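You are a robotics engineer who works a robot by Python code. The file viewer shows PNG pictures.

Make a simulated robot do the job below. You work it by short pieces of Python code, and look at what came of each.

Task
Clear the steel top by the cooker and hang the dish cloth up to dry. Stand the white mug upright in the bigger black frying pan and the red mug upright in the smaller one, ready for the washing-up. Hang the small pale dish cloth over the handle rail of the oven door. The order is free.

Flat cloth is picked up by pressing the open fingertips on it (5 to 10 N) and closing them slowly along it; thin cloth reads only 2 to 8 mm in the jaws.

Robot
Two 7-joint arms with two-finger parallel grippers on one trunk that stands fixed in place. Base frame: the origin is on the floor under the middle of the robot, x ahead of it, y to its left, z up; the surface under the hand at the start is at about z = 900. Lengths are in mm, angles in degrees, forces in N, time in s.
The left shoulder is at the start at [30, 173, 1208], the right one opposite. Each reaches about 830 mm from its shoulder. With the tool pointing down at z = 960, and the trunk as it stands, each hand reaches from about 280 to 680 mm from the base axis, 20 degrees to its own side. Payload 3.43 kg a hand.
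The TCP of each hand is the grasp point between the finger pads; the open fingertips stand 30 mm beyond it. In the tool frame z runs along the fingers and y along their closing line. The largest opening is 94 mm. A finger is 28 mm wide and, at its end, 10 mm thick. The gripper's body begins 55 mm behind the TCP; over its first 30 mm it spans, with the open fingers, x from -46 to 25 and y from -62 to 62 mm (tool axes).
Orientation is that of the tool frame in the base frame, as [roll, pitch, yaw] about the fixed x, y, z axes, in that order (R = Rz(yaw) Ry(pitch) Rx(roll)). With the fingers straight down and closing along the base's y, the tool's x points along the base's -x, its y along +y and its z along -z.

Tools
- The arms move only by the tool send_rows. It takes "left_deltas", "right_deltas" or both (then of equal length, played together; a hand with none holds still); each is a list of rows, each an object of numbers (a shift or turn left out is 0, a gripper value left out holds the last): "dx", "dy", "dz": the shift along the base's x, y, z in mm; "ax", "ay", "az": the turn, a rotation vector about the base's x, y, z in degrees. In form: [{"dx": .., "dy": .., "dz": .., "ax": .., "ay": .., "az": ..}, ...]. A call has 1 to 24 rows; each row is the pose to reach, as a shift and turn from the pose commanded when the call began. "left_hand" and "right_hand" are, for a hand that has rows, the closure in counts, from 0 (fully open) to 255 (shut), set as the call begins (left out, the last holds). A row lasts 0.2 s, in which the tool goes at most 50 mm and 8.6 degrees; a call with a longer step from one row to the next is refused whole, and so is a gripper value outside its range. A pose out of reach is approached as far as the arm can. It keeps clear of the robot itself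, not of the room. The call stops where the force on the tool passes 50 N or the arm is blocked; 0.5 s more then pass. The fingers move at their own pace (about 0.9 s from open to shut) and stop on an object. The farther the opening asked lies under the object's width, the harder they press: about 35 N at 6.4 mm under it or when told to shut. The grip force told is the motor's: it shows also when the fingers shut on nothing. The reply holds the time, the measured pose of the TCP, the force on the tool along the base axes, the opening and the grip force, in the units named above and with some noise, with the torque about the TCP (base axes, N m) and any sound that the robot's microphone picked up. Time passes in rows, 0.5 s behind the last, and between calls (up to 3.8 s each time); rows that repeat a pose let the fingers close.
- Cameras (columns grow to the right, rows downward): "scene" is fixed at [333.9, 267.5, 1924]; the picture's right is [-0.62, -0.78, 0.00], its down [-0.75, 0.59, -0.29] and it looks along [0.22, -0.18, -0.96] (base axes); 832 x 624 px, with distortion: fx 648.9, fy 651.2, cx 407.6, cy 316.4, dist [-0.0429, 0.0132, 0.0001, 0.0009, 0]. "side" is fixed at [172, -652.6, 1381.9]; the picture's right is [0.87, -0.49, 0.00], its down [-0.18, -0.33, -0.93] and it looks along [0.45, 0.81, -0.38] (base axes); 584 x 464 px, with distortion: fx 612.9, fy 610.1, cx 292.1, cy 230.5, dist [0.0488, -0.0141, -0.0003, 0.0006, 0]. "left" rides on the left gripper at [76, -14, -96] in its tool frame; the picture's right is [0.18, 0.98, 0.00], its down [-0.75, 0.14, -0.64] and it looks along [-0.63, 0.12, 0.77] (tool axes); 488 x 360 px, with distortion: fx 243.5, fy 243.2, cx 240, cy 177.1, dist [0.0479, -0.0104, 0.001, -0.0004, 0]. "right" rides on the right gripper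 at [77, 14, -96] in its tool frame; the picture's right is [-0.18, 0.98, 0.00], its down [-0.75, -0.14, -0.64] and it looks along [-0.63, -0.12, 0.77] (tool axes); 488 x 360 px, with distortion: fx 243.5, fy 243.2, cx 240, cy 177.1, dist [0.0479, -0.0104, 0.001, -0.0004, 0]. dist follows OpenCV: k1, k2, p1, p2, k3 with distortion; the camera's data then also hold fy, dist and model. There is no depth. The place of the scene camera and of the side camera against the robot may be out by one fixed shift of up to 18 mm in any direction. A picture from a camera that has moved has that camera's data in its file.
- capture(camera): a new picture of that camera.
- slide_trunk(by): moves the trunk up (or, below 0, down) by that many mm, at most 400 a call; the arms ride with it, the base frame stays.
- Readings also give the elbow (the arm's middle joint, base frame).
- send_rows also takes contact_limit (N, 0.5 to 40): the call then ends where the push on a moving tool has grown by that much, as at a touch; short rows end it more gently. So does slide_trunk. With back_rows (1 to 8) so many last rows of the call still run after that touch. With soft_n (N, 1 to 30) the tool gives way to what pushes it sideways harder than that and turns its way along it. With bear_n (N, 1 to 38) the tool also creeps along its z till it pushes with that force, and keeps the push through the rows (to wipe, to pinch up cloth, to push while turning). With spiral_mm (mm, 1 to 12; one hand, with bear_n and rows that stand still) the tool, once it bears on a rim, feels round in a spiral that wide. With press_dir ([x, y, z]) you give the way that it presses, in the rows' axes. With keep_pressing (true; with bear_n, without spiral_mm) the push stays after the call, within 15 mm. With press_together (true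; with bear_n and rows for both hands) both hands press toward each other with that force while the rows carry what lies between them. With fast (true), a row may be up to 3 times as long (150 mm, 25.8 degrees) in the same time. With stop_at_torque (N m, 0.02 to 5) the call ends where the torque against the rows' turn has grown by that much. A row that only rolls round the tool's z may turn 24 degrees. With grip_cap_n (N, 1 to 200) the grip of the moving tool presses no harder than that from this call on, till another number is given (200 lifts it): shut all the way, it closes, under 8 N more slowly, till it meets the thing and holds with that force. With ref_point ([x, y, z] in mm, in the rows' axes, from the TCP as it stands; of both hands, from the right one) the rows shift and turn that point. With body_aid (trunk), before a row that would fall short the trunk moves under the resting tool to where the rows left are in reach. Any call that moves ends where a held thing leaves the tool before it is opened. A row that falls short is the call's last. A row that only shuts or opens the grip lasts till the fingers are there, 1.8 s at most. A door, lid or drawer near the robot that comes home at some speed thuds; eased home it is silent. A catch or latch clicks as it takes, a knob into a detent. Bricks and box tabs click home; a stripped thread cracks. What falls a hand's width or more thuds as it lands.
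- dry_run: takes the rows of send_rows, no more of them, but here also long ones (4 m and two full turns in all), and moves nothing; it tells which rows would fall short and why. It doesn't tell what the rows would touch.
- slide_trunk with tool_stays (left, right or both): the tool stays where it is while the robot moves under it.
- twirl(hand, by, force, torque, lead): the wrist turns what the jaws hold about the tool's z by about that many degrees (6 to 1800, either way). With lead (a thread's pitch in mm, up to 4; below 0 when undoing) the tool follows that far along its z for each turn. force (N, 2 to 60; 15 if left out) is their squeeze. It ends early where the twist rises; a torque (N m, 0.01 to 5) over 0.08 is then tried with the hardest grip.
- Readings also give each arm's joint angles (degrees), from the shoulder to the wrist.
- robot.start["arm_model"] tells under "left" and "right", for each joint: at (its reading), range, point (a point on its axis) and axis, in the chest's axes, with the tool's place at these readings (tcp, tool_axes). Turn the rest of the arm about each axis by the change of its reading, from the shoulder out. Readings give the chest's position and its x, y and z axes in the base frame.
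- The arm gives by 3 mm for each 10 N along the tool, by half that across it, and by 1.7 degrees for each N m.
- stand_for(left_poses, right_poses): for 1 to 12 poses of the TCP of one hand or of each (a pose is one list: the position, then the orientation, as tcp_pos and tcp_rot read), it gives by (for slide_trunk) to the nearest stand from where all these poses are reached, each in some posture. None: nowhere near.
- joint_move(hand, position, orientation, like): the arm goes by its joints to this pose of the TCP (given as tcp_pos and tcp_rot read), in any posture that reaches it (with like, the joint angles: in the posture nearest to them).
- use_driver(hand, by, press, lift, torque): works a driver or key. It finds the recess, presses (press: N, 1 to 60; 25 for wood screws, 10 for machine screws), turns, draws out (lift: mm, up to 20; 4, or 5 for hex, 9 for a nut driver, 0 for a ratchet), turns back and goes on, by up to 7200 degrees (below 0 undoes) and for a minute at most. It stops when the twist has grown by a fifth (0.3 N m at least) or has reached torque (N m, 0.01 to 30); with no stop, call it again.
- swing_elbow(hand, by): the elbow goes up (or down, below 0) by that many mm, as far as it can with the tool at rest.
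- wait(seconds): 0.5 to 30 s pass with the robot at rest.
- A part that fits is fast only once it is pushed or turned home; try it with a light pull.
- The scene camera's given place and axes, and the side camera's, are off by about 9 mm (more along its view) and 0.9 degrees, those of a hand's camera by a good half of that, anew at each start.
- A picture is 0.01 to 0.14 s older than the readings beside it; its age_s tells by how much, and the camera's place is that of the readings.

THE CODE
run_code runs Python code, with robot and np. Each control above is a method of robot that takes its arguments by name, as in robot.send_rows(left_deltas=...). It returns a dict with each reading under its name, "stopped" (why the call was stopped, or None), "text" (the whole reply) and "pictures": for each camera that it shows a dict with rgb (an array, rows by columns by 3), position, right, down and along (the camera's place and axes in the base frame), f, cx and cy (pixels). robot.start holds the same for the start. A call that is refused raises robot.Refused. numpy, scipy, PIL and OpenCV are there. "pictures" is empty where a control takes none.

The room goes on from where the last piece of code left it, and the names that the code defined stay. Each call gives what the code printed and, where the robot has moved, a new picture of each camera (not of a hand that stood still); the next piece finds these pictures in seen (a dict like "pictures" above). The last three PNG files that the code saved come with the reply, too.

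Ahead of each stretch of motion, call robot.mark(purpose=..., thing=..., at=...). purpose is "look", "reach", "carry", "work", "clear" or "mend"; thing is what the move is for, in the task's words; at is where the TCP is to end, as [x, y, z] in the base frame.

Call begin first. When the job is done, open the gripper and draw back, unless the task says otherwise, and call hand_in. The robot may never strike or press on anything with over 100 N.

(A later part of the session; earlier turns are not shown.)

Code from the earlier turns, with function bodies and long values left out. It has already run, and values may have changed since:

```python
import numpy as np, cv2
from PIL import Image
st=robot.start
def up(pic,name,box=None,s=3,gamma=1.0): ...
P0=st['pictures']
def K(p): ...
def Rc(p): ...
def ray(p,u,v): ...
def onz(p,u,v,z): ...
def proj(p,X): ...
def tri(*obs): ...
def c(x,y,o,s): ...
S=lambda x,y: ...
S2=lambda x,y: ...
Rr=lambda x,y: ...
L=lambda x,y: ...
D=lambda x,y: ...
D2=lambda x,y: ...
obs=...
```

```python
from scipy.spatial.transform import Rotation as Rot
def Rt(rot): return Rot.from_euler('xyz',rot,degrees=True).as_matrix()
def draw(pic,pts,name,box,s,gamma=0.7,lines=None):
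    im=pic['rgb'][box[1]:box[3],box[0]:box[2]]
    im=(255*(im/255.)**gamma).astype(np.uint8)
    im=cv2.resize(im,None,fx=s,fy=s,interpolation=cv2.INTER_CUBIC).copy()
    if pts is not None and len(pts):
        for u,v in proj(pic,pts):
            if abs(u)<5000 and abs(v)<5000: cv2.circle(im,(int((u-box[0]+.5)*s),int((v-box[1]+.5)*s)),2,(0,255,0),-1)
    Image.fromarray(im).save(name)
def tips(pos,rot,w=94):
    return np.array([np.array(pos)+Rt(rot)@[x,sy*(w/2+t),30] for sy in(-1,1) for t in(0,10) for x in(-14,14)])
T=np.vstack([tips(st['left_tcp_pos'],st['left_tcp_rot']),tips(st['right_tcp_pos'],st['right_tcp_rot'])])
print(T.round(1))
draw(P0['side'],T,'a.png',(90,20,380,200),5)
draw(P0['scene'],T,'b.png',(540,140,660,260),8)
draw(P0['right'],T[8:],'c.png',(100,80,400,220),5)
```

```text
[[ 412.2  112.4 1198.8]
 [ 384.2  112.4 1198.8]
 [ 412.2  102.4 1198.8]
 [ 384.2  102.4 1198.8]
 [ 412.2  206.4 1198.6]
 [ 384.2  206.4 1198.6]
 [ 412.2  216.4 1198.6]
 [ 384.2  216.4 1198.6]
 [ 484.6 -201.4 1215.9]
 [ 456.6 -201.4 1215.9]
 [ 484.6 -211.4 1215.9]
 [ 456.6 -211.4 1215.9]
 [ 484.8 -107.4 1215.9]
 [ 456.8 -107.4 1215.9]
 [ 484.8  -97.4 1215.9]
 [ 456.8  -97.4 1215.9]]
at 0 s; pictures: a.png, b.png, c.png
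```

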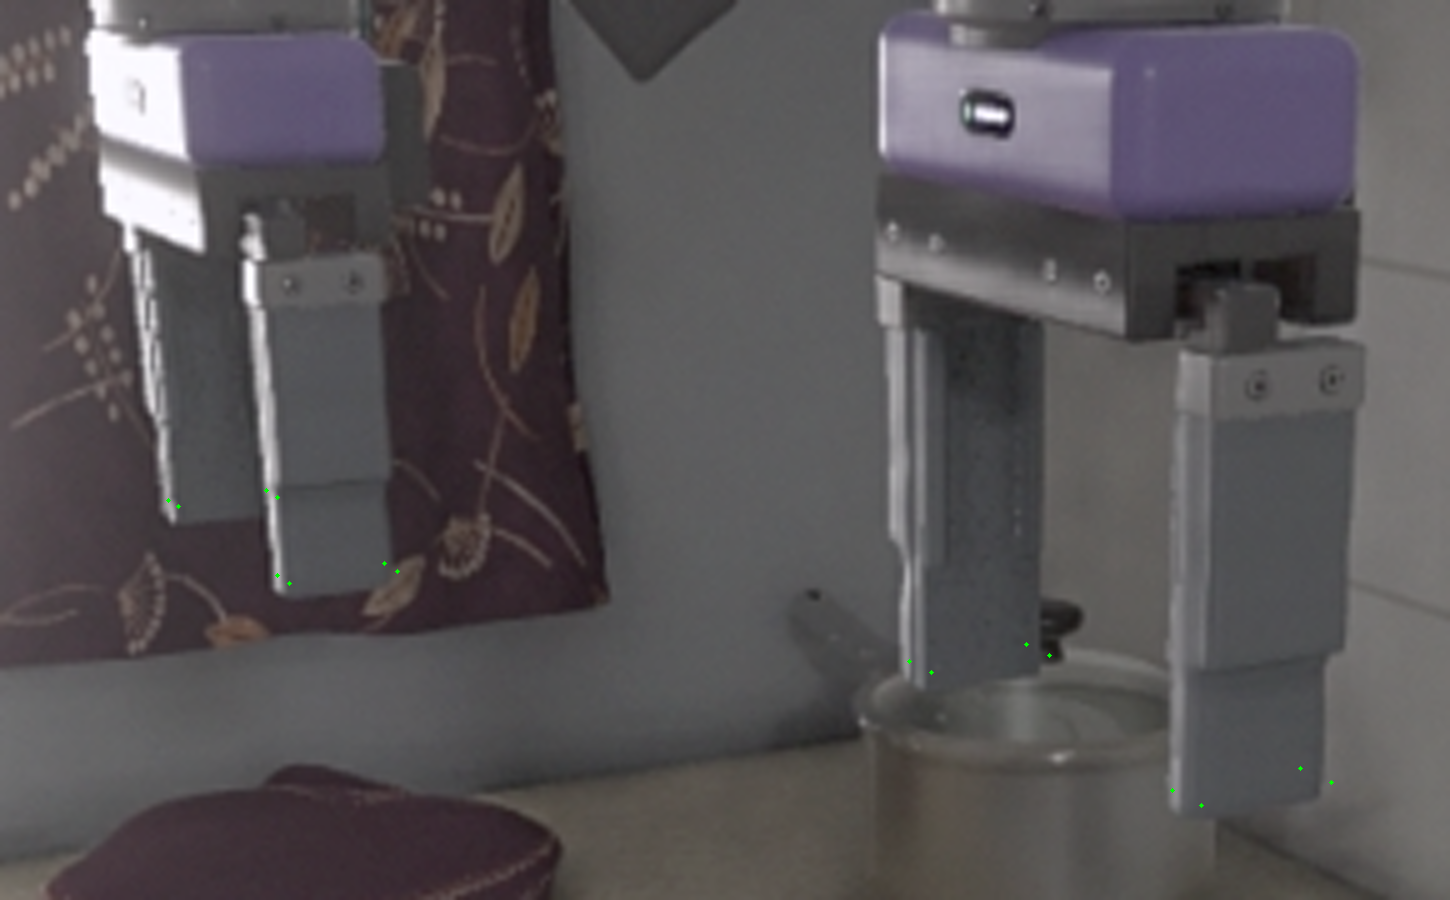

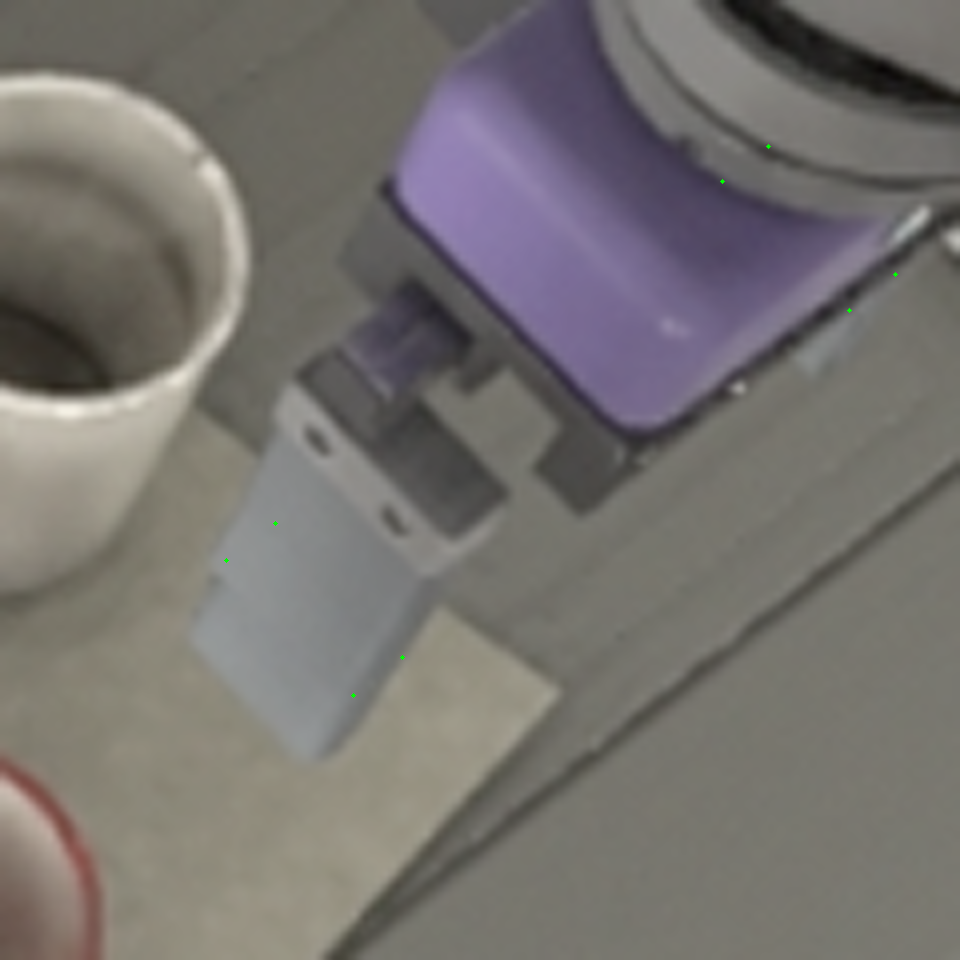

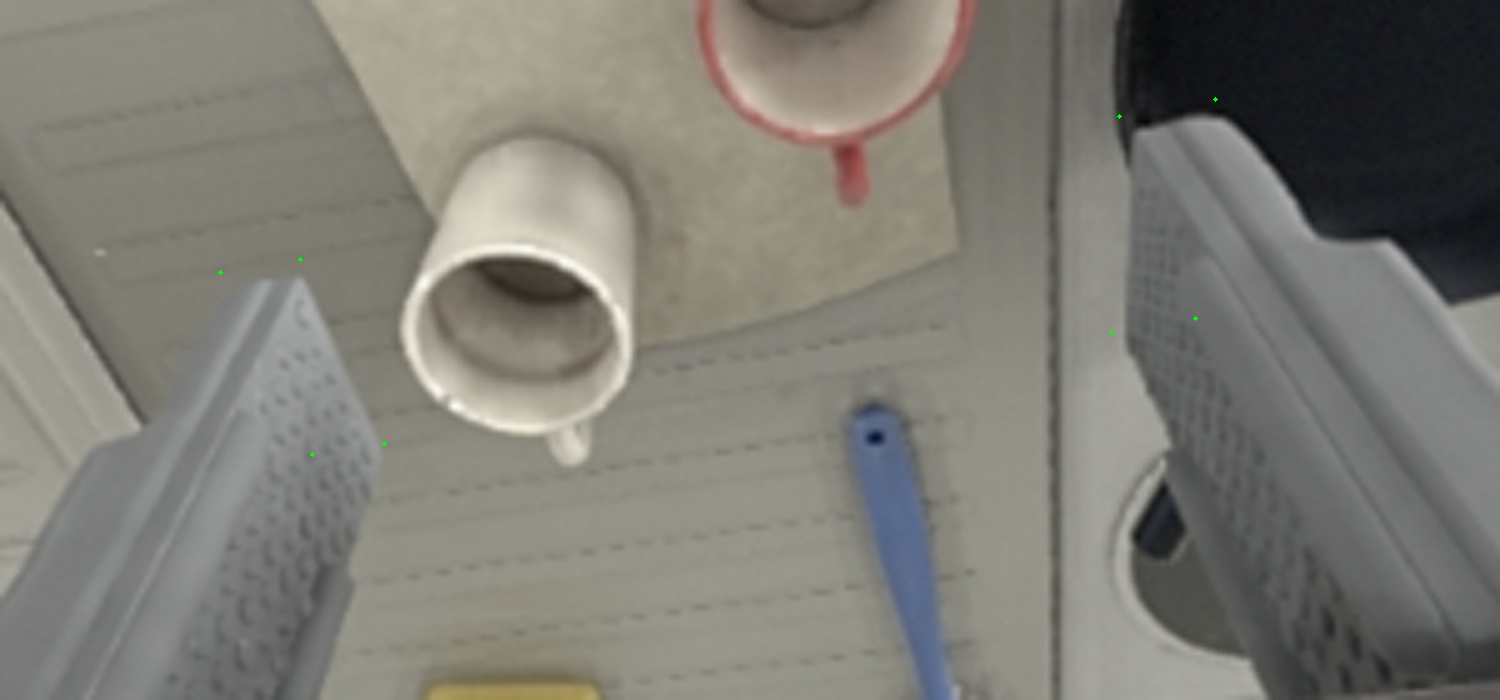

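```python
from scipy.optimize import least_squares
obs['dotB']={'scene':(304,203.5),'left':L(603,749)}
obs['dotS']['right']=c(1442,517,(0,0),3)
S3=lambda x,y:c(x,y,(120,130),3.5)
obs['bigh']={'scene':S3(882,186),'side':D(1089,291),'right':c(1155,548,(100,80),5)}
D3=lambda x,y:c(x,y,(90,20),5); S4=lambda x,y:c(x,y,(540,140),8); R4=lambda x,y:c(x,y,(100,80),5)
known=[('side',T[11],D3(1188,815)),('side',T[10],D3(1320,797)),('side',T[13],D3(925,692)),('side',T[12],D3(1042,675)),
('side',T[3],D3(284,597)),('side',T[2],D3(393,585)),('side',T[5],D3(175,524)),
('scene',T[14],S4(188,638)),('scene',T[15],S4(310,765)),
('right',T[9],R4(302,278)),('right',T[8],R4(385,455)),('right',T[13],R4(1134,130)),('right',T[12],R4(1127,348)),
('left',T[1],L(537,412)),('left',T[0],L(541,548)),('left',T[5],L(1066,503)),('left',T[4],L(1015,612))]
cams=['scene','side','left','right']
def adj(p,d):
    # d: shift and rotvec in the camera's own axes
    q=dict(p);R=Rc(p);q['position']=np.array(p['position'],float)+R.T@d[:3]
    R2=Rot.from_rotvec(np.radians(d[3:])).as_matrix()@R
    q['right'],q['down'],q['along']=R2;return q
names=list(obs)
X0=np.array([tri(*[(P0[cn],*uv) for cn,uv in obs[k].items()])[0] for k in names])
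def res(x):
    ds=x[:24].reshape(4,6);X=x[24:].reshape(-1,3);C={n:adj(P0[n],d) for n,d in zip(cams,ds)};r=[]
    for k,Xk in zip(names,X):
        for cn,uv in obs[k].items(): r+=list((proj(C[cn],Xk)[0]-uv)/0.7)
    for cn,Xk,uv in known: r+=list((proj(C[cn],Xk)[0]-uv)/(1.0 if cn in('scene','side') else 1.5))
    for n,d in zip(cams,ds):
        r+=list(d[:3]/(10 if n in('scene','side') else 3))+list(d[3:]/(0.6 if n in('scene','side') else 0.35))
    return np.array(r)
sol=least_squares(res,np.r_[np.zeros(24),X0.ravel()],loss='soft_l1')
DS=dict(zip(cams,sol.x[:24].reshape(4,6)));print({k:v.round(2) for k,v in DS.items()})
for k,X in zip(names,sol.x[24:].reshape(-1,3)):print(k,X.round(1))
print(np.abs(sol.fun).max(),np.sqrt((sol.fun**2).mean()))
C0={n:adj(P0[n],DS[n]) for n in cams}
```

```text
{'scene': array([  7.36, -10.92,   7.06,   0.05,  -0.11,   0.44]), 'side': array([-2.21, -0.96, -9.25, -0.1 , -0.33, -0.13]), 'left': array([ 2.82, -8.42, -7.31,  0.1 , -0.35,  0.17]), 'right': array([-0.13, -2.15,  2.29,  0.01,  0.28,  0.07])}
A [ 459.3 -115.3  896.8]
B [655.5 -87.4 895.3]
C [ 490.3 -313.   893.7]
hole [ 736.6 -129.6  907.4]
seam [473.9 -51.1 893.3]
dotS [850.2 327.8 890.7]
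dotB [851.6  78.4 890.2]
hobFL [414.8 449.8 882.8]
railL [355.7 396.1 748.6]
postL [404.2 374.8 745.2]
panh [440.2 484.7 957.2]
bigh [782.7 -20.8 952.9]
3.166275890858401 0.7034111941156688
at 0 s; pictures: none, as the robot has not moved
```

```python
def fitc(pts,x0):
    def r(x): return [np.linalg.norm(onz(p,u,v,x[2])[:2]-x[:2])-x[3] for p,(u,v) in pts]
    s=least_squares(r,x0,loss='soft_l1');return s.x.round(1),np.round(s.fun,1)
def pk(cam,f,l,C=None): return [((C or C0)[cam],f(*q)) for q in l]
red=pk('scene',S,[(530,656),(600,672),(650,720),(665,775),(645,830),(600,868),(530,885),(470,868),(430,825),(418,775),(435,712),(475,672)])+pk('right',Rr,[(885,320),(970,340),(1030,395),(1051,470),(1030,560),(960,625),(865,656),(780,630),(730,565),(717,495),(740,410),(800,345)])+pk('side',D,[(748,432),(828,396),(911,440),(830,487)])
wh=pk('scene',S,[(635,244),(700,262),(745,310),(756,360),(735,418),(690,452),(630,462),(565,440),(522,395),(511,345),(530,292),(575,256)])+pk('right',Rr,[(490,772),(560,785),(620,830),(640,895),(615,960),(560,995),(505,1001),(430,980),(380,930),(363,870),(385,815),(430,783)])+pk('side',D,[(1059,505),(1150,465),(1243,530),(1160,571)])
rc=fitc(red,[510,-110,990,40]);wc=fitc(wh,[590,-250,990,40]);print(rc);print(wc)
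big=pk('scene',S3,[(732,665),(755,560),(830,470),(990,412),(1130,448),(1220,535),(1252,620),(780,800),(880,890),(980,913)])+pk('side',D,[(516,325),(700,240),(900,325),(700,412),(600,258),(820,258)])+pk('left',L,[(815,490),(640,645),(365,420),(760,600)])
sm=pk('scene',S3,[(337,1015),(370,900),(450,825),(555,800),(670,845),(740,990),(680,1140),(540,1205),(400,1150)])+pk('side',D,[(430,192),(550,143),(668,182),(550,232)])+pk('left',L,[(885,560),(1000,664),(1195,510)])
bc=fitc(big,[580,80,940,120]);sc=fitc(sm,[580,330,940,90]);print(bc);print(sc)
print('red handle',tri((C0['scene'],*S(385,640)),(C0['right'],*Rr(902,715)),(C0['side'],*D(943,440))))
print('white handle',tri((C0['scene'],*S(485,240)),(C0['right'],*Rr(565,1028)),(C0['side'],*D(1255,505))))
print('D',onz(C0['side'],*D(1298,669),895))
def circ(x,z=None,r=None,n=40):
    a=np.linspace(0,2*np.pi,n,endpoint=False);r=r or x[3];return np.c_[x[0]+r*np.cos(a),x[1]+r*np.sin(a),np.full(n,z or x[2])]
pts=np.vstack([circ(rc[0]),circ(wc[0]),circ(rc[0],896),circ(wc[0],896),circ(bc[0]),circ(sc[0])])
draw(C0['side'],pts,'a.png',(140,200,540,464),3.5)
draw(C0['left'],pts,'b.png',(0,0,488,260),3)
draw(C0['right'],pts,'c.png',(120,0,488,200),4)
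```

```text
(array([ 520.9, -128.9,  985.8,   39. ]), array([-0. ,  0.4,  0.3, -0.3, -2.3, -3.3, -1.4,  0.4,  0.4, -0.8, -1.3,
       -0.6, -0.3, -0.3,  0.7,  1. ,  1.2, -1. ,  0.1,  0.6,  0. , -0. ,
        0.2,  0.4,  1. ,  0.4, -0.2,  2.5]))
(array([ 612.3, -249.4,  984.4,   39.7]), array([ 0.4,  1.3,  0.7, -0.2, -1. , -1. , -0.5, -0. ,  0.6,  0.3, -0.3,
       -0.3, -0.4,  0.5,  1.1, -0.1, -0.6, -0.5, -0.5,  0.3, -0.2,  0.1,
       -0. , -0.3,  0.2,  0.9, -1.2,  1.2]))
(array([568.4,  76.9, 943.2, 116.6]), array([ 1.7,  1.9,  0.5,  0.9,  0.7,  0.6,  0.2, -0.9,  0.8, -0.3,  2.7,
        0.4, -1. , -7.9, -0.7, -3.1, -0.1, -0.4, -0.9, -1.5]))
(array([568.8, 326. , 942.6,  86.9]), array([ 0.4,  0.4,  0.3, -0.1, -1.1, -0.2,  0.3,  0.4, -1.6,  1.7, -0.5,
        0.5, -0.8,  0.7, -0.2, -0.4]))
red handle (array([ 589.8, -128.7,  962.9]), [0.7, 0.9, 0.3])
white handle (array([ 679.4, -249. ,  965.6]), [1.1, 1.7, 0.9])
D [ 683.2036765  -282.83846582  895.        ]
at 0 s; pictures: a.png, b.png, c.png
```

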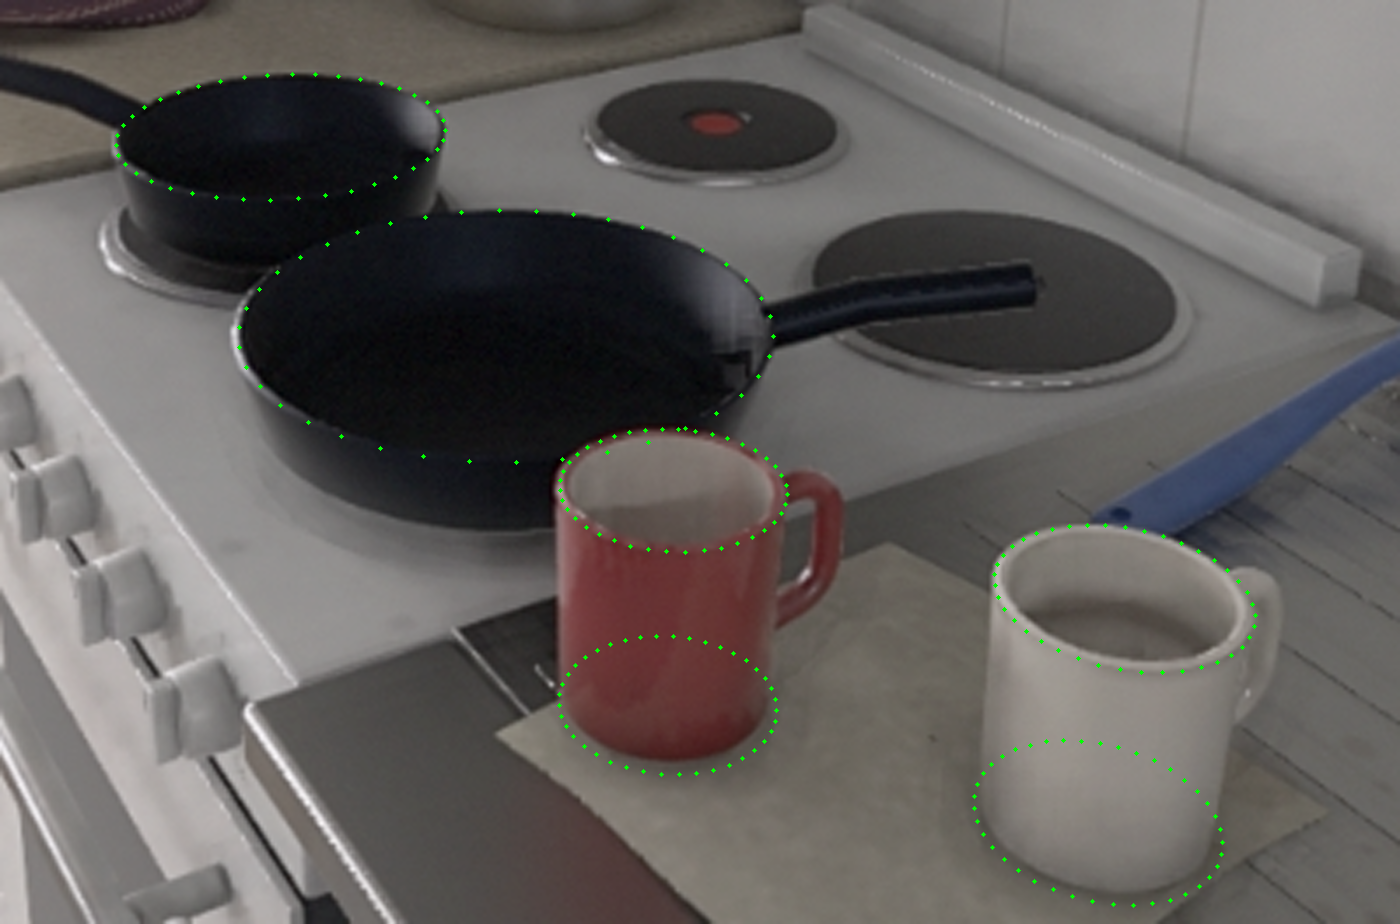

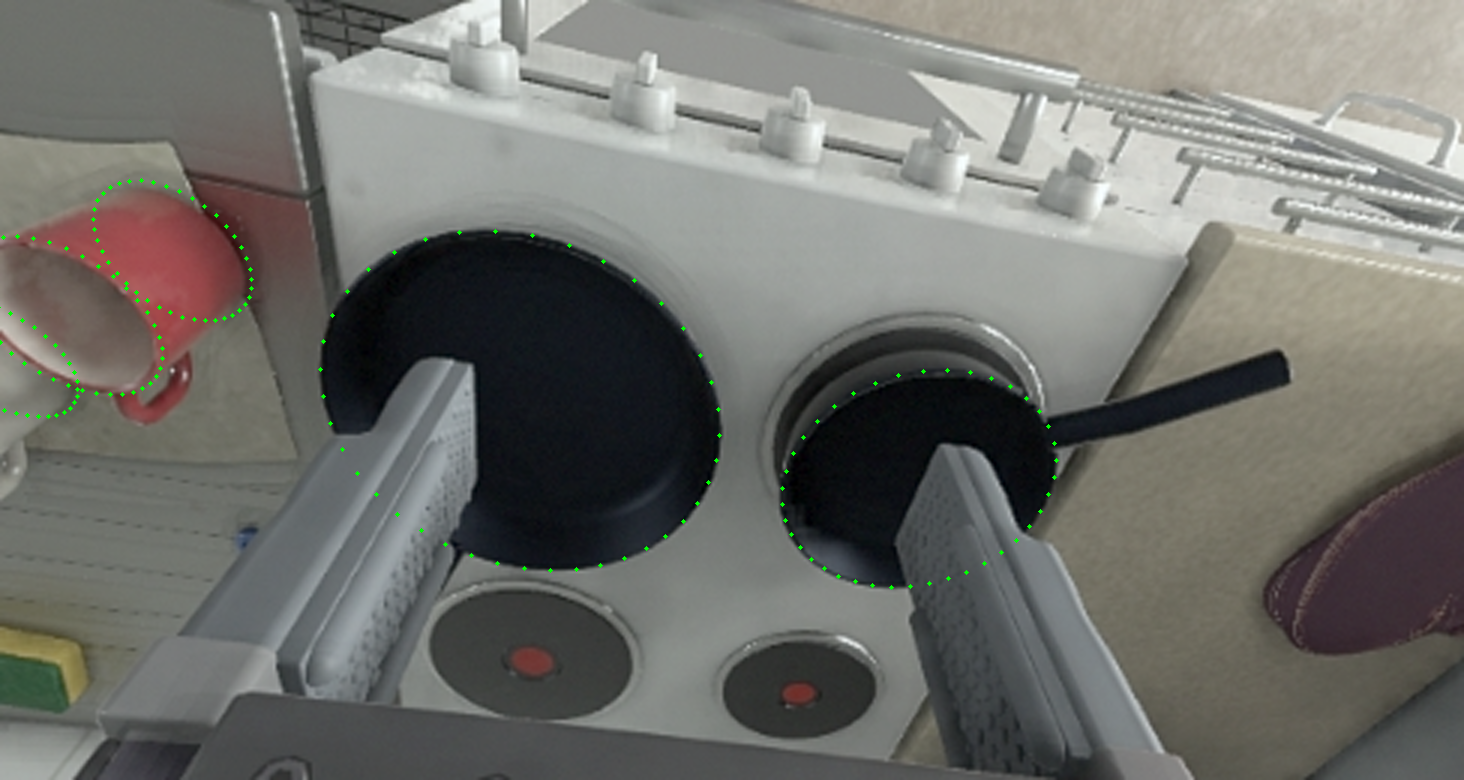

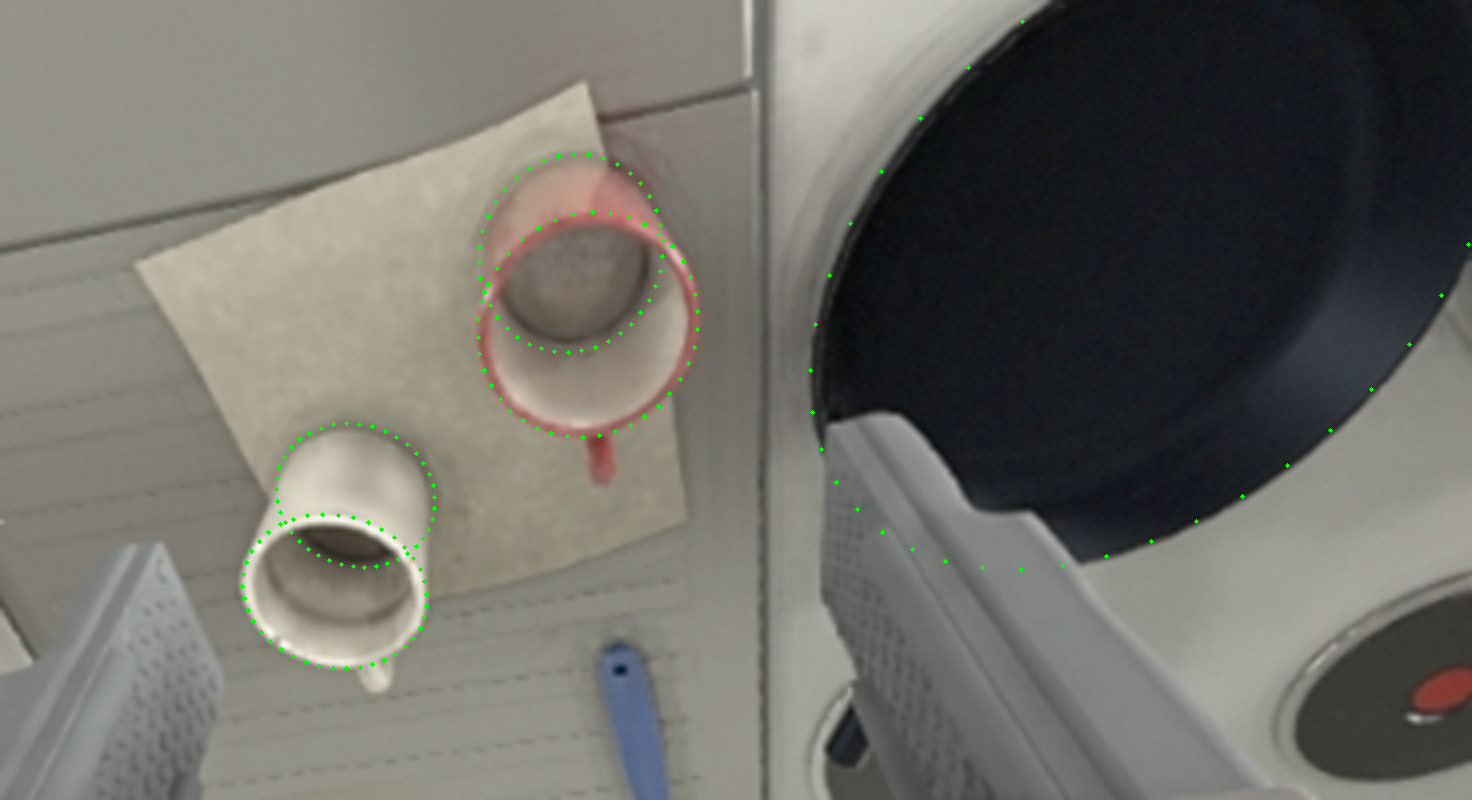

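```python
for nm,o in {'k1':[('side',D2(338,238)),('left',L(1235,178)),('scene',S2(482,852))],
 'k2':[('side',D2(416,367)),('left',L(1075,145)),('scene',S2(667,705))],
 'k3':[('side',D2(510,510)),('left',L(908,107)),('scene',S2(842,564))],
 'k4':[('side',D2(612,684)),('left',L(734,68))],
 'k5':[('side',D2(740,880)),('left',L(545,30))],
 'postR':[('side',D2(868,1150)),('left',L(585,58))],
 'hobFR':[('left',L(355,90))]}.items():
    if len(o)>1: print(nm,tri(*[(C0[cn],*uv) for cn,uv in o]))
    else: print(nm,onz(C0['left'],*o[0][1],883))
from scipy.interpolate import CubicSpline, PchipInterpolator
from scipy.spatial.transform import Slerp
R0=Rt([180,0,180])
def Rz(a): return Rot.from_euler('z',a,degrees=True).as_matrix()
def Ry(a): return Rot.from_euler('y',a,degrees=True).as_matrix()
def eul(R): return Rot.from_matrix(R).as_euler('xyz',degrees=True).round(2).tolist()
cmd={h:(np.array(st[h+'_tcp_pos'],float),Rt(st[h+'_tcp_rot'])) for h in('left','right')}
def row(h,p,R,base=None):
    p0,Rb=base or cmd[h];d=np.array(p,float)-p0;a=np.degrees(Rot.from_matrix(R@Rb.T).as_rotvec())
    return dict(dx=float(d[0]),dy=float(d[1]),dz=float(d[2]),ax=float(a[0]),ay=float(a[1]),az=float(a[2]))
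r=robot.dry_run(left_deltas=[row('left',p,R0) for p in [(450,100,1150),(521,-129,1050),(521,-129,970),(521,-129,1045),(569,326,1045),(569,326,968)]],
  right_deltas=[row('right',p,R0) for p in [(590,-320,1150)]*4+[(612,-249,1050),(612,-249,970)]])
print(r['text'])
r=robot.dry_run(left_deltas=[row('left',p,R0) for p in [(500,330,1100)]*4],right_deltas=[row('right',p,R0) for p in [(612,-249,970),(612,-249,1045),(568,77,1045),(568,77,968)]])
print(r['text'])
```

```text
k1 (array([381.9, 391.6, 830.8]), [1.0, 1.3, 0.6])
k2 (array([381.5, 299.8, 832.2]), [1.7, 1.4, 0.3])
k3 (array([381.5, 209.3, 833.4]), [1.3, 1.1, 0.7])
k4 (array([381. , 119.3, 832.7]), [1.9, 1.9])
k5 (array([382.7,  28.4, 834.1]), [2.8, 2.8])
postR (array([407.4,  28.5, 742.8]), [0.7, 0.7])
hobFR [418.18406324 -44.22136924 883.        ]
every row is in reach
every row is in reach
at 0 s; pictures: scene, side
```

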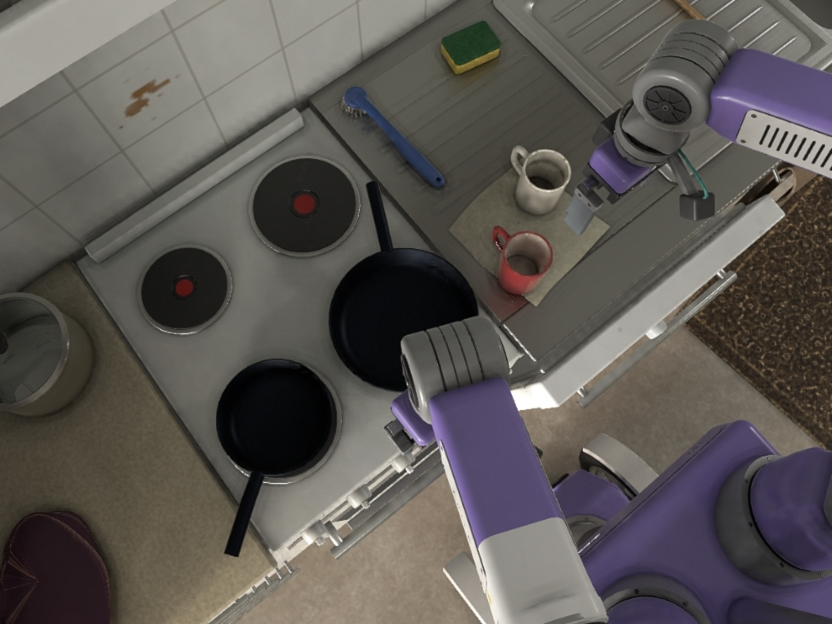

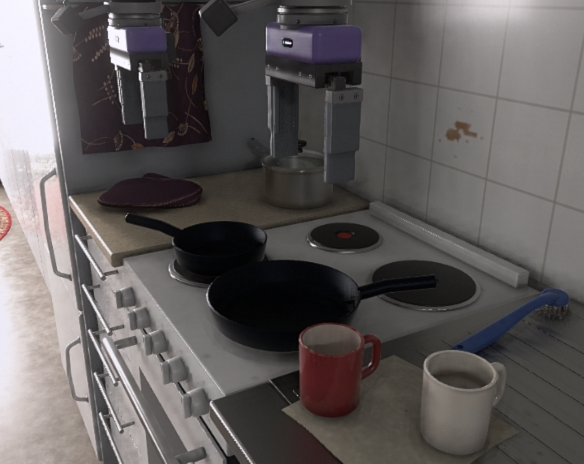

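```python
def RL(yaw=0,tilt=0): return Ry(-tilt)@Rz(-90+yaw)@R0
def RR(yaw=0,tilt=0): return Ry(-tilt)@Rz(90+yaw)@R0
print(RL(0,25).round(2),RR(0,25).round(2))
for half in (75,70):
  lp=[((480,150,1150),RL(40)),((503,-133,1000),RL(8)),((503,-133,925),RL(8)),((480,-130,1100),RL(4)),((380,200+half,1050),RL(0)),((370,200+half,920),RL(0,10)),((312,200+half,785),RL(0,25))]
  rp=[((500,-283,1150),RR(-40)),((524,-133-2*half,1000),RR(8)),((524,-133-2*half,925),RR(8)),((490,-130-2*half,1100),RR(4)),((380,200-half,1050),RR(0)),((370,200-half,920),RR(0,10)),((312,200-half,785),RR(0,25))]
  r=robot.dry_run(left_deltas=[row('left',*q) for q in lp],right_deltas=[row('right',*q) for q in rp])
  print(half,r['text'])
```

```text
[[-0.    0.91  0.42]
 [ 1.    0.    0.  ]
 [-0.    0.42 -0.91]] [[-0.   -0.91  0.42]
 [-1.    0.    0.  ]
 [-0.   -0.42 -0.91]]
75 left hand would fall short: row 7 (row 7: the arm would meet the other arm; short by 38.0 mm and 4.0 degrees; another posture of the arm reaches the last pose; with body_aid the robot looks for a place from which the rows are in reach)
70 left hand would fall short: row 7 (row 7: the arm would meet the other arm; short by 26.0 mm and 3.0 degrees; another posture of the arm reaches the last pose; with body_aid the robot looks for a place from which the rows are in reach)
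at 0 s; pictures: scene, side
```

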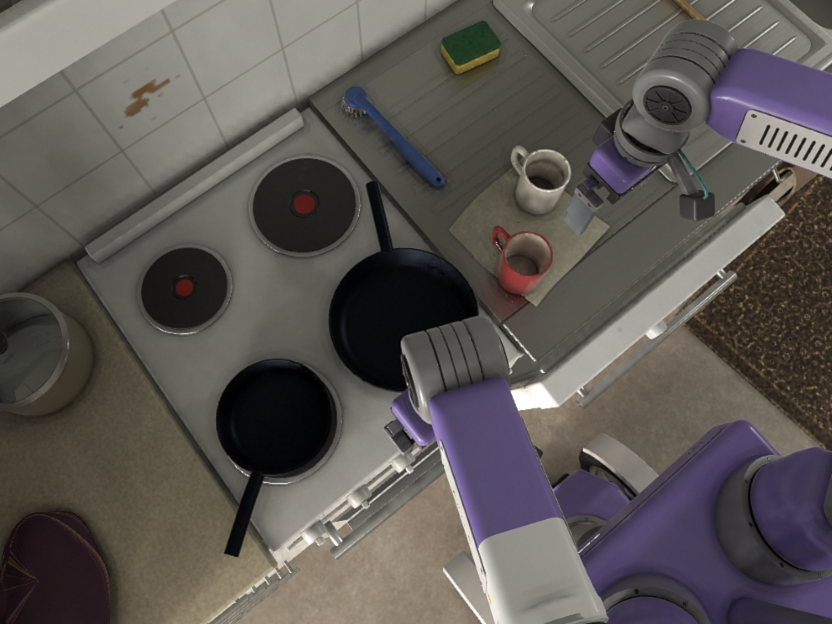

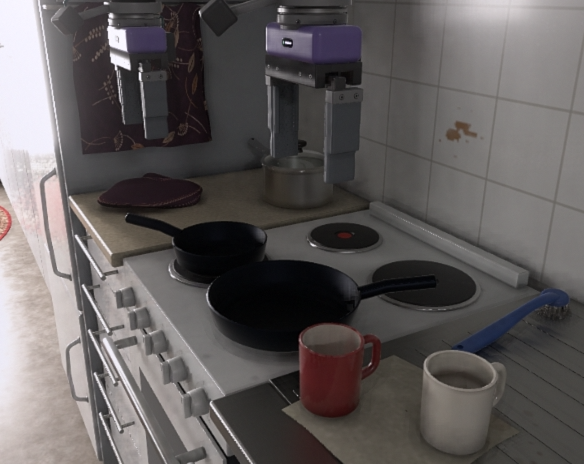

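```python
def path(h,wps,n=None,v=38,w=7.0,base=None,ease=(1,1)):
    p0,Rb=base or cmd[h]
    Ps=np.array([p0]+[q[0] for q in wps],float);Rs=Rot.from_matrix([Rb]+[q[1] for q in wps])
    seg=np.maximum(np.linalg.norm(np.diff(Ps,axis=0),axis=1)/v,np.degrees((Rs[1:]*Rs[:-1].inv()).magnitude())/w)+1e-6
    s=np.r_[0,np.cumsum(seg)]
    f=PchipInterpolator(s,Ps) if len(Ps)>2 else (lambda t:Ps[0]+np.outer(t/s[-1],Ps[1]-Ps[0]))
    sl=Slerp(s,Rs)
    n=n or int(min(24,max(3,np.ceil(s[-1]+2))))
    k=np.arange(n)+.5;ramp=min(3,n/2.5)
    sp=np.minimum(1,np.minimum(k/ramp if ease[0] else 9,(n-k)/ramp if ease[1] else 9));t=np.clip(np.cumsum(sp)/sp.sum()*s[-1],0,s[-1])
    return list(zip(f(t),sl(t).as_matrix()))
last=st;LOG=[]
def show(r):
    print('stopped:',r['stopped'],'t',r['clock'])
    for h in('left','right'):
        print(h,r[h+'_tcp_pos'],r[h+'_tcp_rot'],'F',r[h+'_ft_force'],'T',r[h+'_ft_torque'],'w',r[h+'_grip_width'],'gf',r[h+'_finger_force'],'el',r[h+'_elbow'],'q',r[h+'_joint angles'])
    for l in r['text'].split('\n'):
        if not l.startswith(('left_','right_','chest axes','clock')): print('  ',l)
def go(left=None,right=None,dry=False,**kw):
    global last
    a={}
    if left and right:
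        n=max(len(left),len(right));left=left+[left[-1]]*(n-len(left));right=right+[right[-1]]*(n-len(right))
    if left:a['left_deltas']=[row('left',*q) for q in left]
    if right:a['right_deltas']=[row('right',*q) for q in right]
    if dry: return robot.dry_run(**a)['text']
    r=robot.send_rows(**a,**kw);last=r;LOG.append(r)
    for h,pp in(('left',left),('right',right)):
        if pp:
            if r['stopped'] or 'bear_n' in kw or np.linalg.norm(np.array(r[h+'_tcp_pos'])-pp[-1][0])>4: cmd[h]=(np.array(r[h+'_tcp_pos'],float),Rt(r[h+'_tcp_rot']))
            else: cmd[h]=(np.array(pp[-1][0],float),pp[-1][1])
    show(r);return r
def cam(n,src=None): return adj((src or seen)[n],DS[n])
pr=path('right',[((590,-235,1110),R0),((612,-249,1045),R0)])
print(len(pr),go(right=pr,dry=True))
robot.mark(purpose='reach',thing='white mug',at=[612,-249,970])
r=go(right=pr,right_hand=0)
```

```text
10 every row is in reach
stopped: None t 2.4
left [398.3, 159.5, 1228.7] [-179.9, 0.0, -180.0] F [0.0, 0.1, -0.1] T [0.03, 0.05, 0.02] w 94.0 gf 0.1 el [124.0, 259.2, 1504.8] q [-12.5, 11.2, 1.4, 105.4, -21.1, 69.8, 22.4]
right [612.2, -251.2, 1045.9] [180.0, 0.0, 179.9] F [0.0, -0.2, -0.1] T [-0.01, 0.0, 0.01] w 94.0 gf 0.0 el [323.2, -238.8, 1330.0] q [3.7, 58.8, -4.9, 51.9, -17.0, 68.1, 0.1]
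   right joints allow a turn about the tool's z of: [190.0, -180.0]
   trunk travel left (down, up): [-325.0, 85.0]
   chest position: [0.1, 0.4, 1207.4]
at 2 s; pictures: scene, right, side
```

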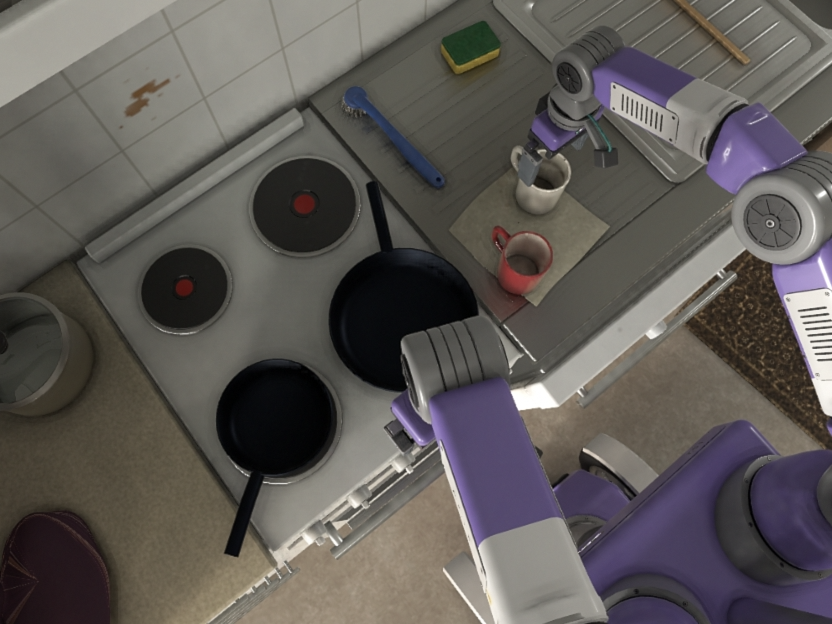

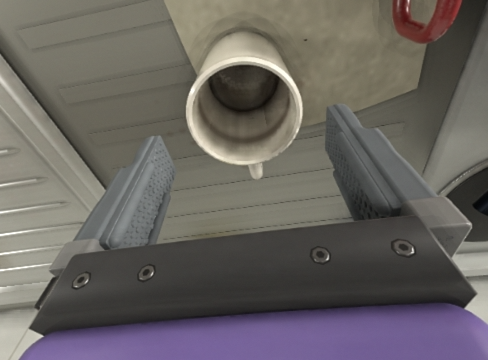

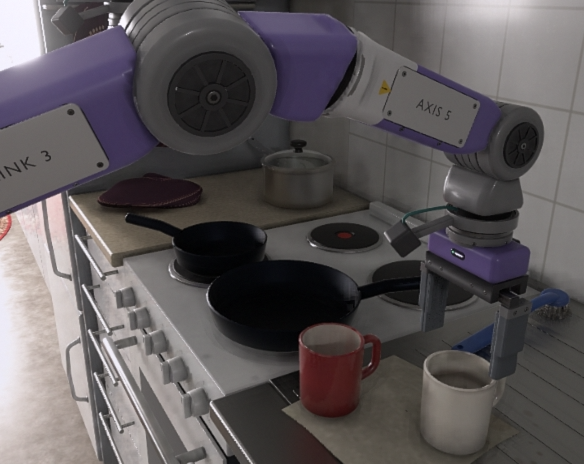

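```python
P1=dict(seen)
draw(cam('right'),np.vstack([circ(wc[0]),tips(r['right_tcp_pos'],r['right_tcp_rot']),[[655.5,-87.4,895.3]]]),'a.png',(140,0,440,220),5,0.9)
draw(cam('side'),np.vstack([circ(wc[0]),tips(r['right_tcp_pos'],r['right_tcp_rot'])]),'b.png',(380,250,560,464),5,0.7)
```

```text
at 2 s; pictures: a.png, b.png
```

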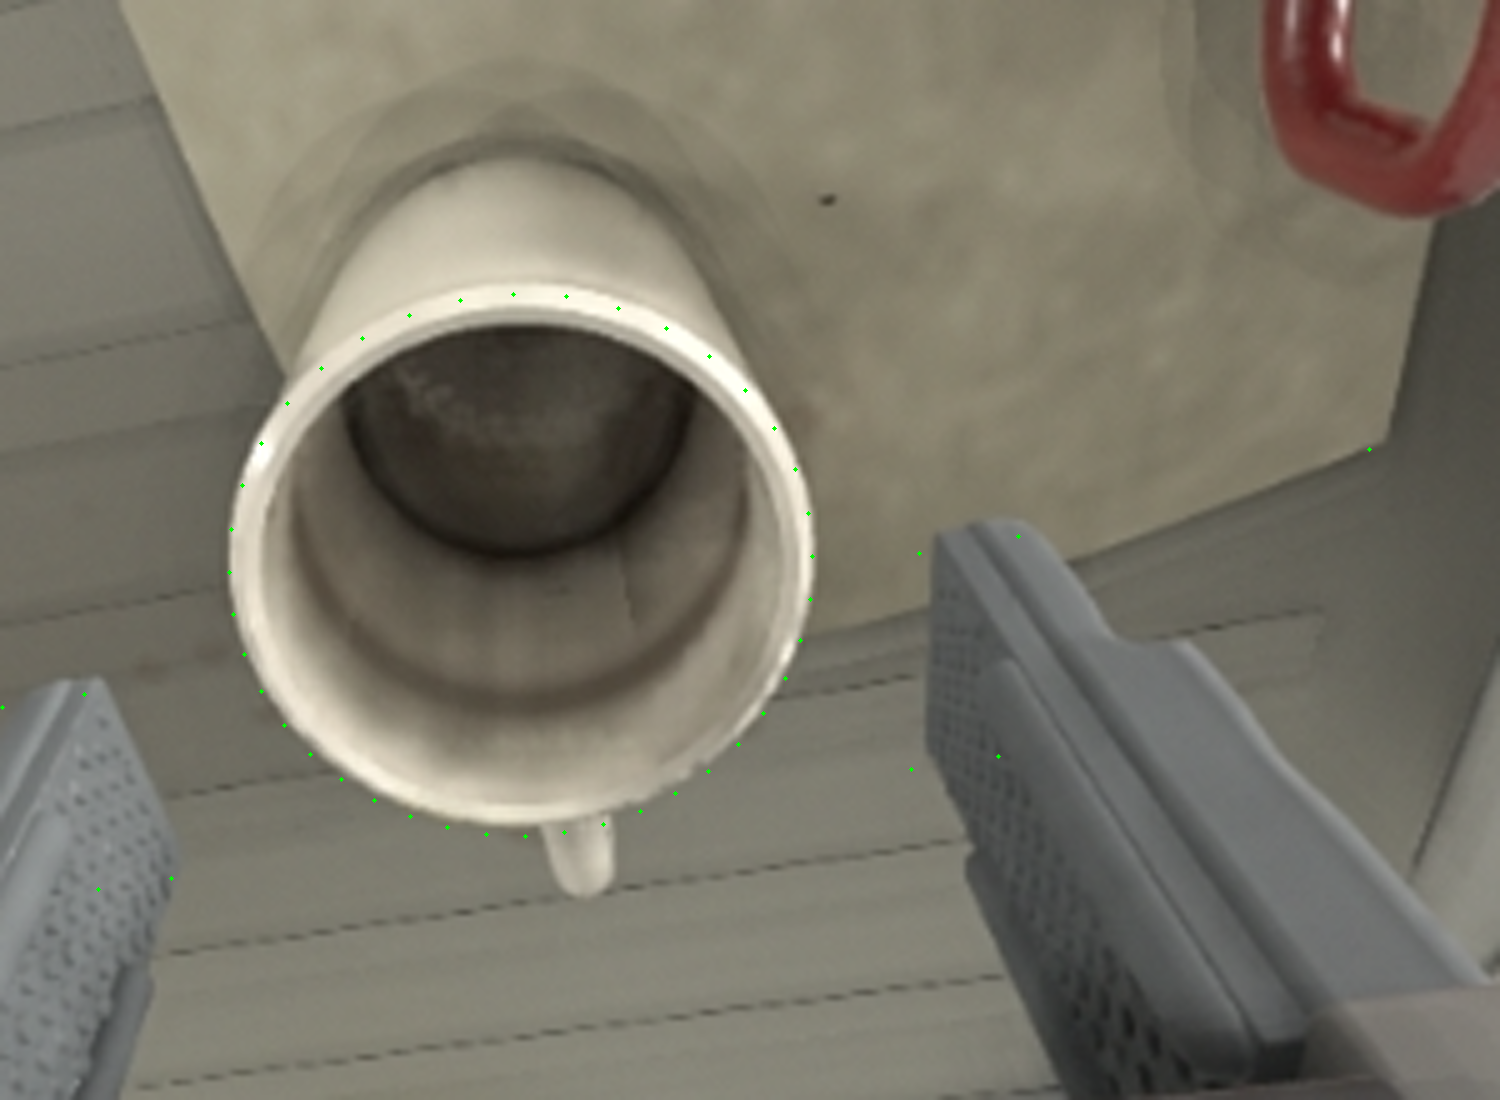

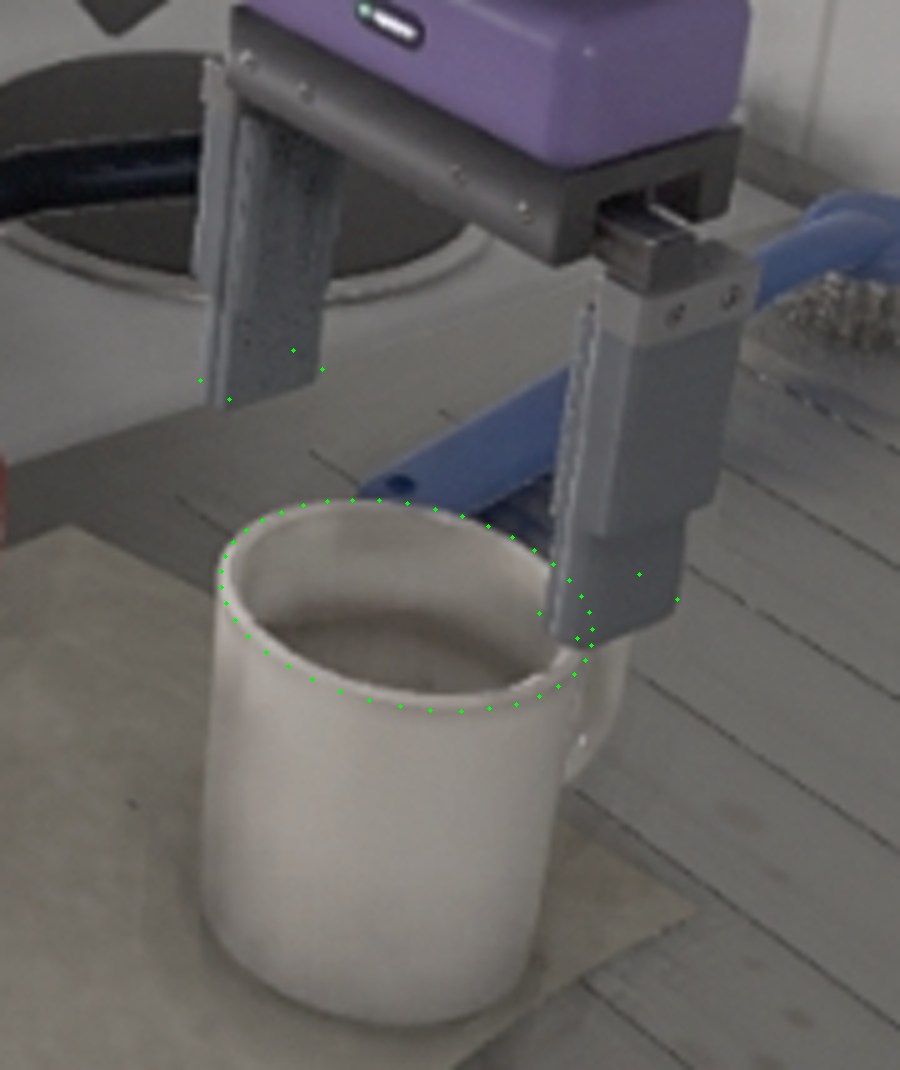

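```python
cmd['right']=(np.array([612.2,-251.0,1045.7]),R0)
r=go(right=path('right',[((611,-249.5,970),R0)],n=5))
r=go(right=[cmd['right']],right_hand=255,grip_cap_n=30)
```

```text
stopped: None t 3.8
left [398.3, 159.5, 1228.7] [-179.9, 0.0, -180.0] F [0.1, -0.2, -0.4] T [0.0, -0.03, 0.0] w 94.0 gf 0.1 el [124.0, 259.2, 1504.8] q [-12.5, 11.2, 1.4, 105.4, -21.1, 69.8, 22.4]
right [611.0, -248.6, 968.1] [180.0, 0.0, 179.9] F [0.3, -0.5, -0.1] T [-0.04, 0.03, -0.03] w 94.0 gf 0.1 el [338.2, -240.5, 1287.9] q [5.9, 65.5, -5.4, 52.7, -17.3, 60.2, 0.5]
   right joints allow a turn about the tool's z of: [190.0, -190.0]
   trunk travel left (down, up): [-325.0, 85.0]
   chest position: [0.1, 0.4, 1207.4]
stopped: None t 5.0
left [398.2, 159.5, 1228.7] [-179.9, 0.0, -180.0] F [-0.1, 0.9, 0.3] T [-0.02, 0.01, -0.02] w 94.0 gf 0.0 el [124.0, 259.2, 1504.8] q [-12.5, 11.2, 1.4, 105.4, -21.1, 69.8, 22.4]
right [610.9, -249.0, 968.3] [179.9, 0.0, 179.9] F [0.8, -0.9, 0.4] T [0.01, -0.01, -0.02] w 79.2 gf 27.1 el [338.2, -240.5, 1287.9] q [5.9, 65.4, -5.4, 52.8, -17.3, 60.2, 0.5]
   right joints allow a turn about the tool's z of: [190.0, -190.0]
   trunk travel left (down, up): [-325.0, 85.0]
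   chest position: [0.1, 0.4, 1207.4]
at 5 s; pictures: scene, right, side
```

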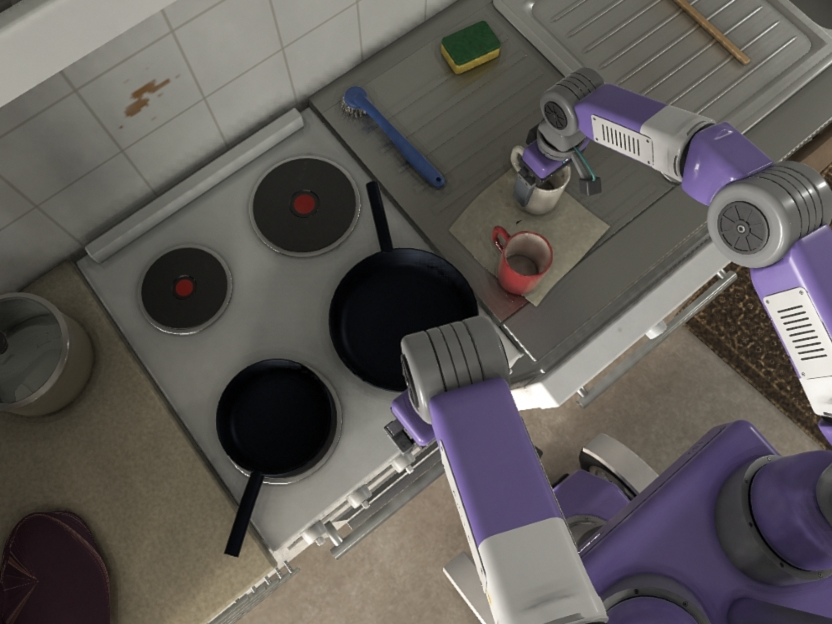

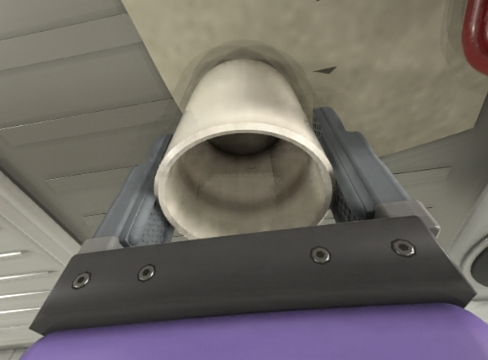

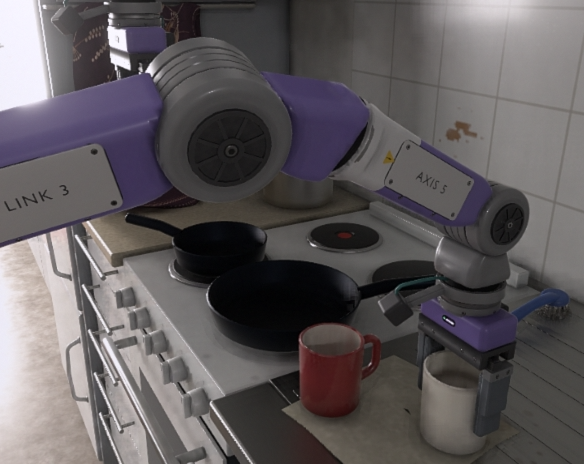

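```python
pr=path('right',[((611,-249,1010),R0),((607,-225,1072),R0),((596,-130,1088),R0),((575,30,1075),R0),((568,77,1025),R0),((568,77,985),R0)],v=34)
t=go(right=pr,dry=True);print(len(pr),t)
if t.startswith('every'):
    robot.mark(purpose='carry',thing='white mug',at=[568,77,968])
    r=go(right=pr)
```

```text
16 every row is in reach
stopped: None t 8.7
left [398.6, 159.4, 1228.6] [-179.9, 0.0, -180.0] F [-0.2, 0.6, 0.3] T [-0.01, -0.02, 0.0] w 94.0 gf 0.0 el [124.0, 259.2, 1504.8] q [-12.5, 11.2, 1.4, 105.4, -21.1, 69.8, 22.4]
right [567.0, 76.4, 984.1] [180.0, -0.1, 179.9] F [1.1, 0.5, -2.2] T [0.01, 0.0, -0.01] w 79.0 gf 26.7 el [321.3, -64.5, 1291.9] q [-25.0, 76.3, -4.9, 49.7, -15.2, 63.2, 31.6]
   right joints allow a turn about the tool's z of: [160.0, -220.0]
   trunk travel left (down, up): [-325.0, 85.0]
   chest position: [0.4, 0.3, 1207.4]
at 9 s; pictures: scene, right, side
```

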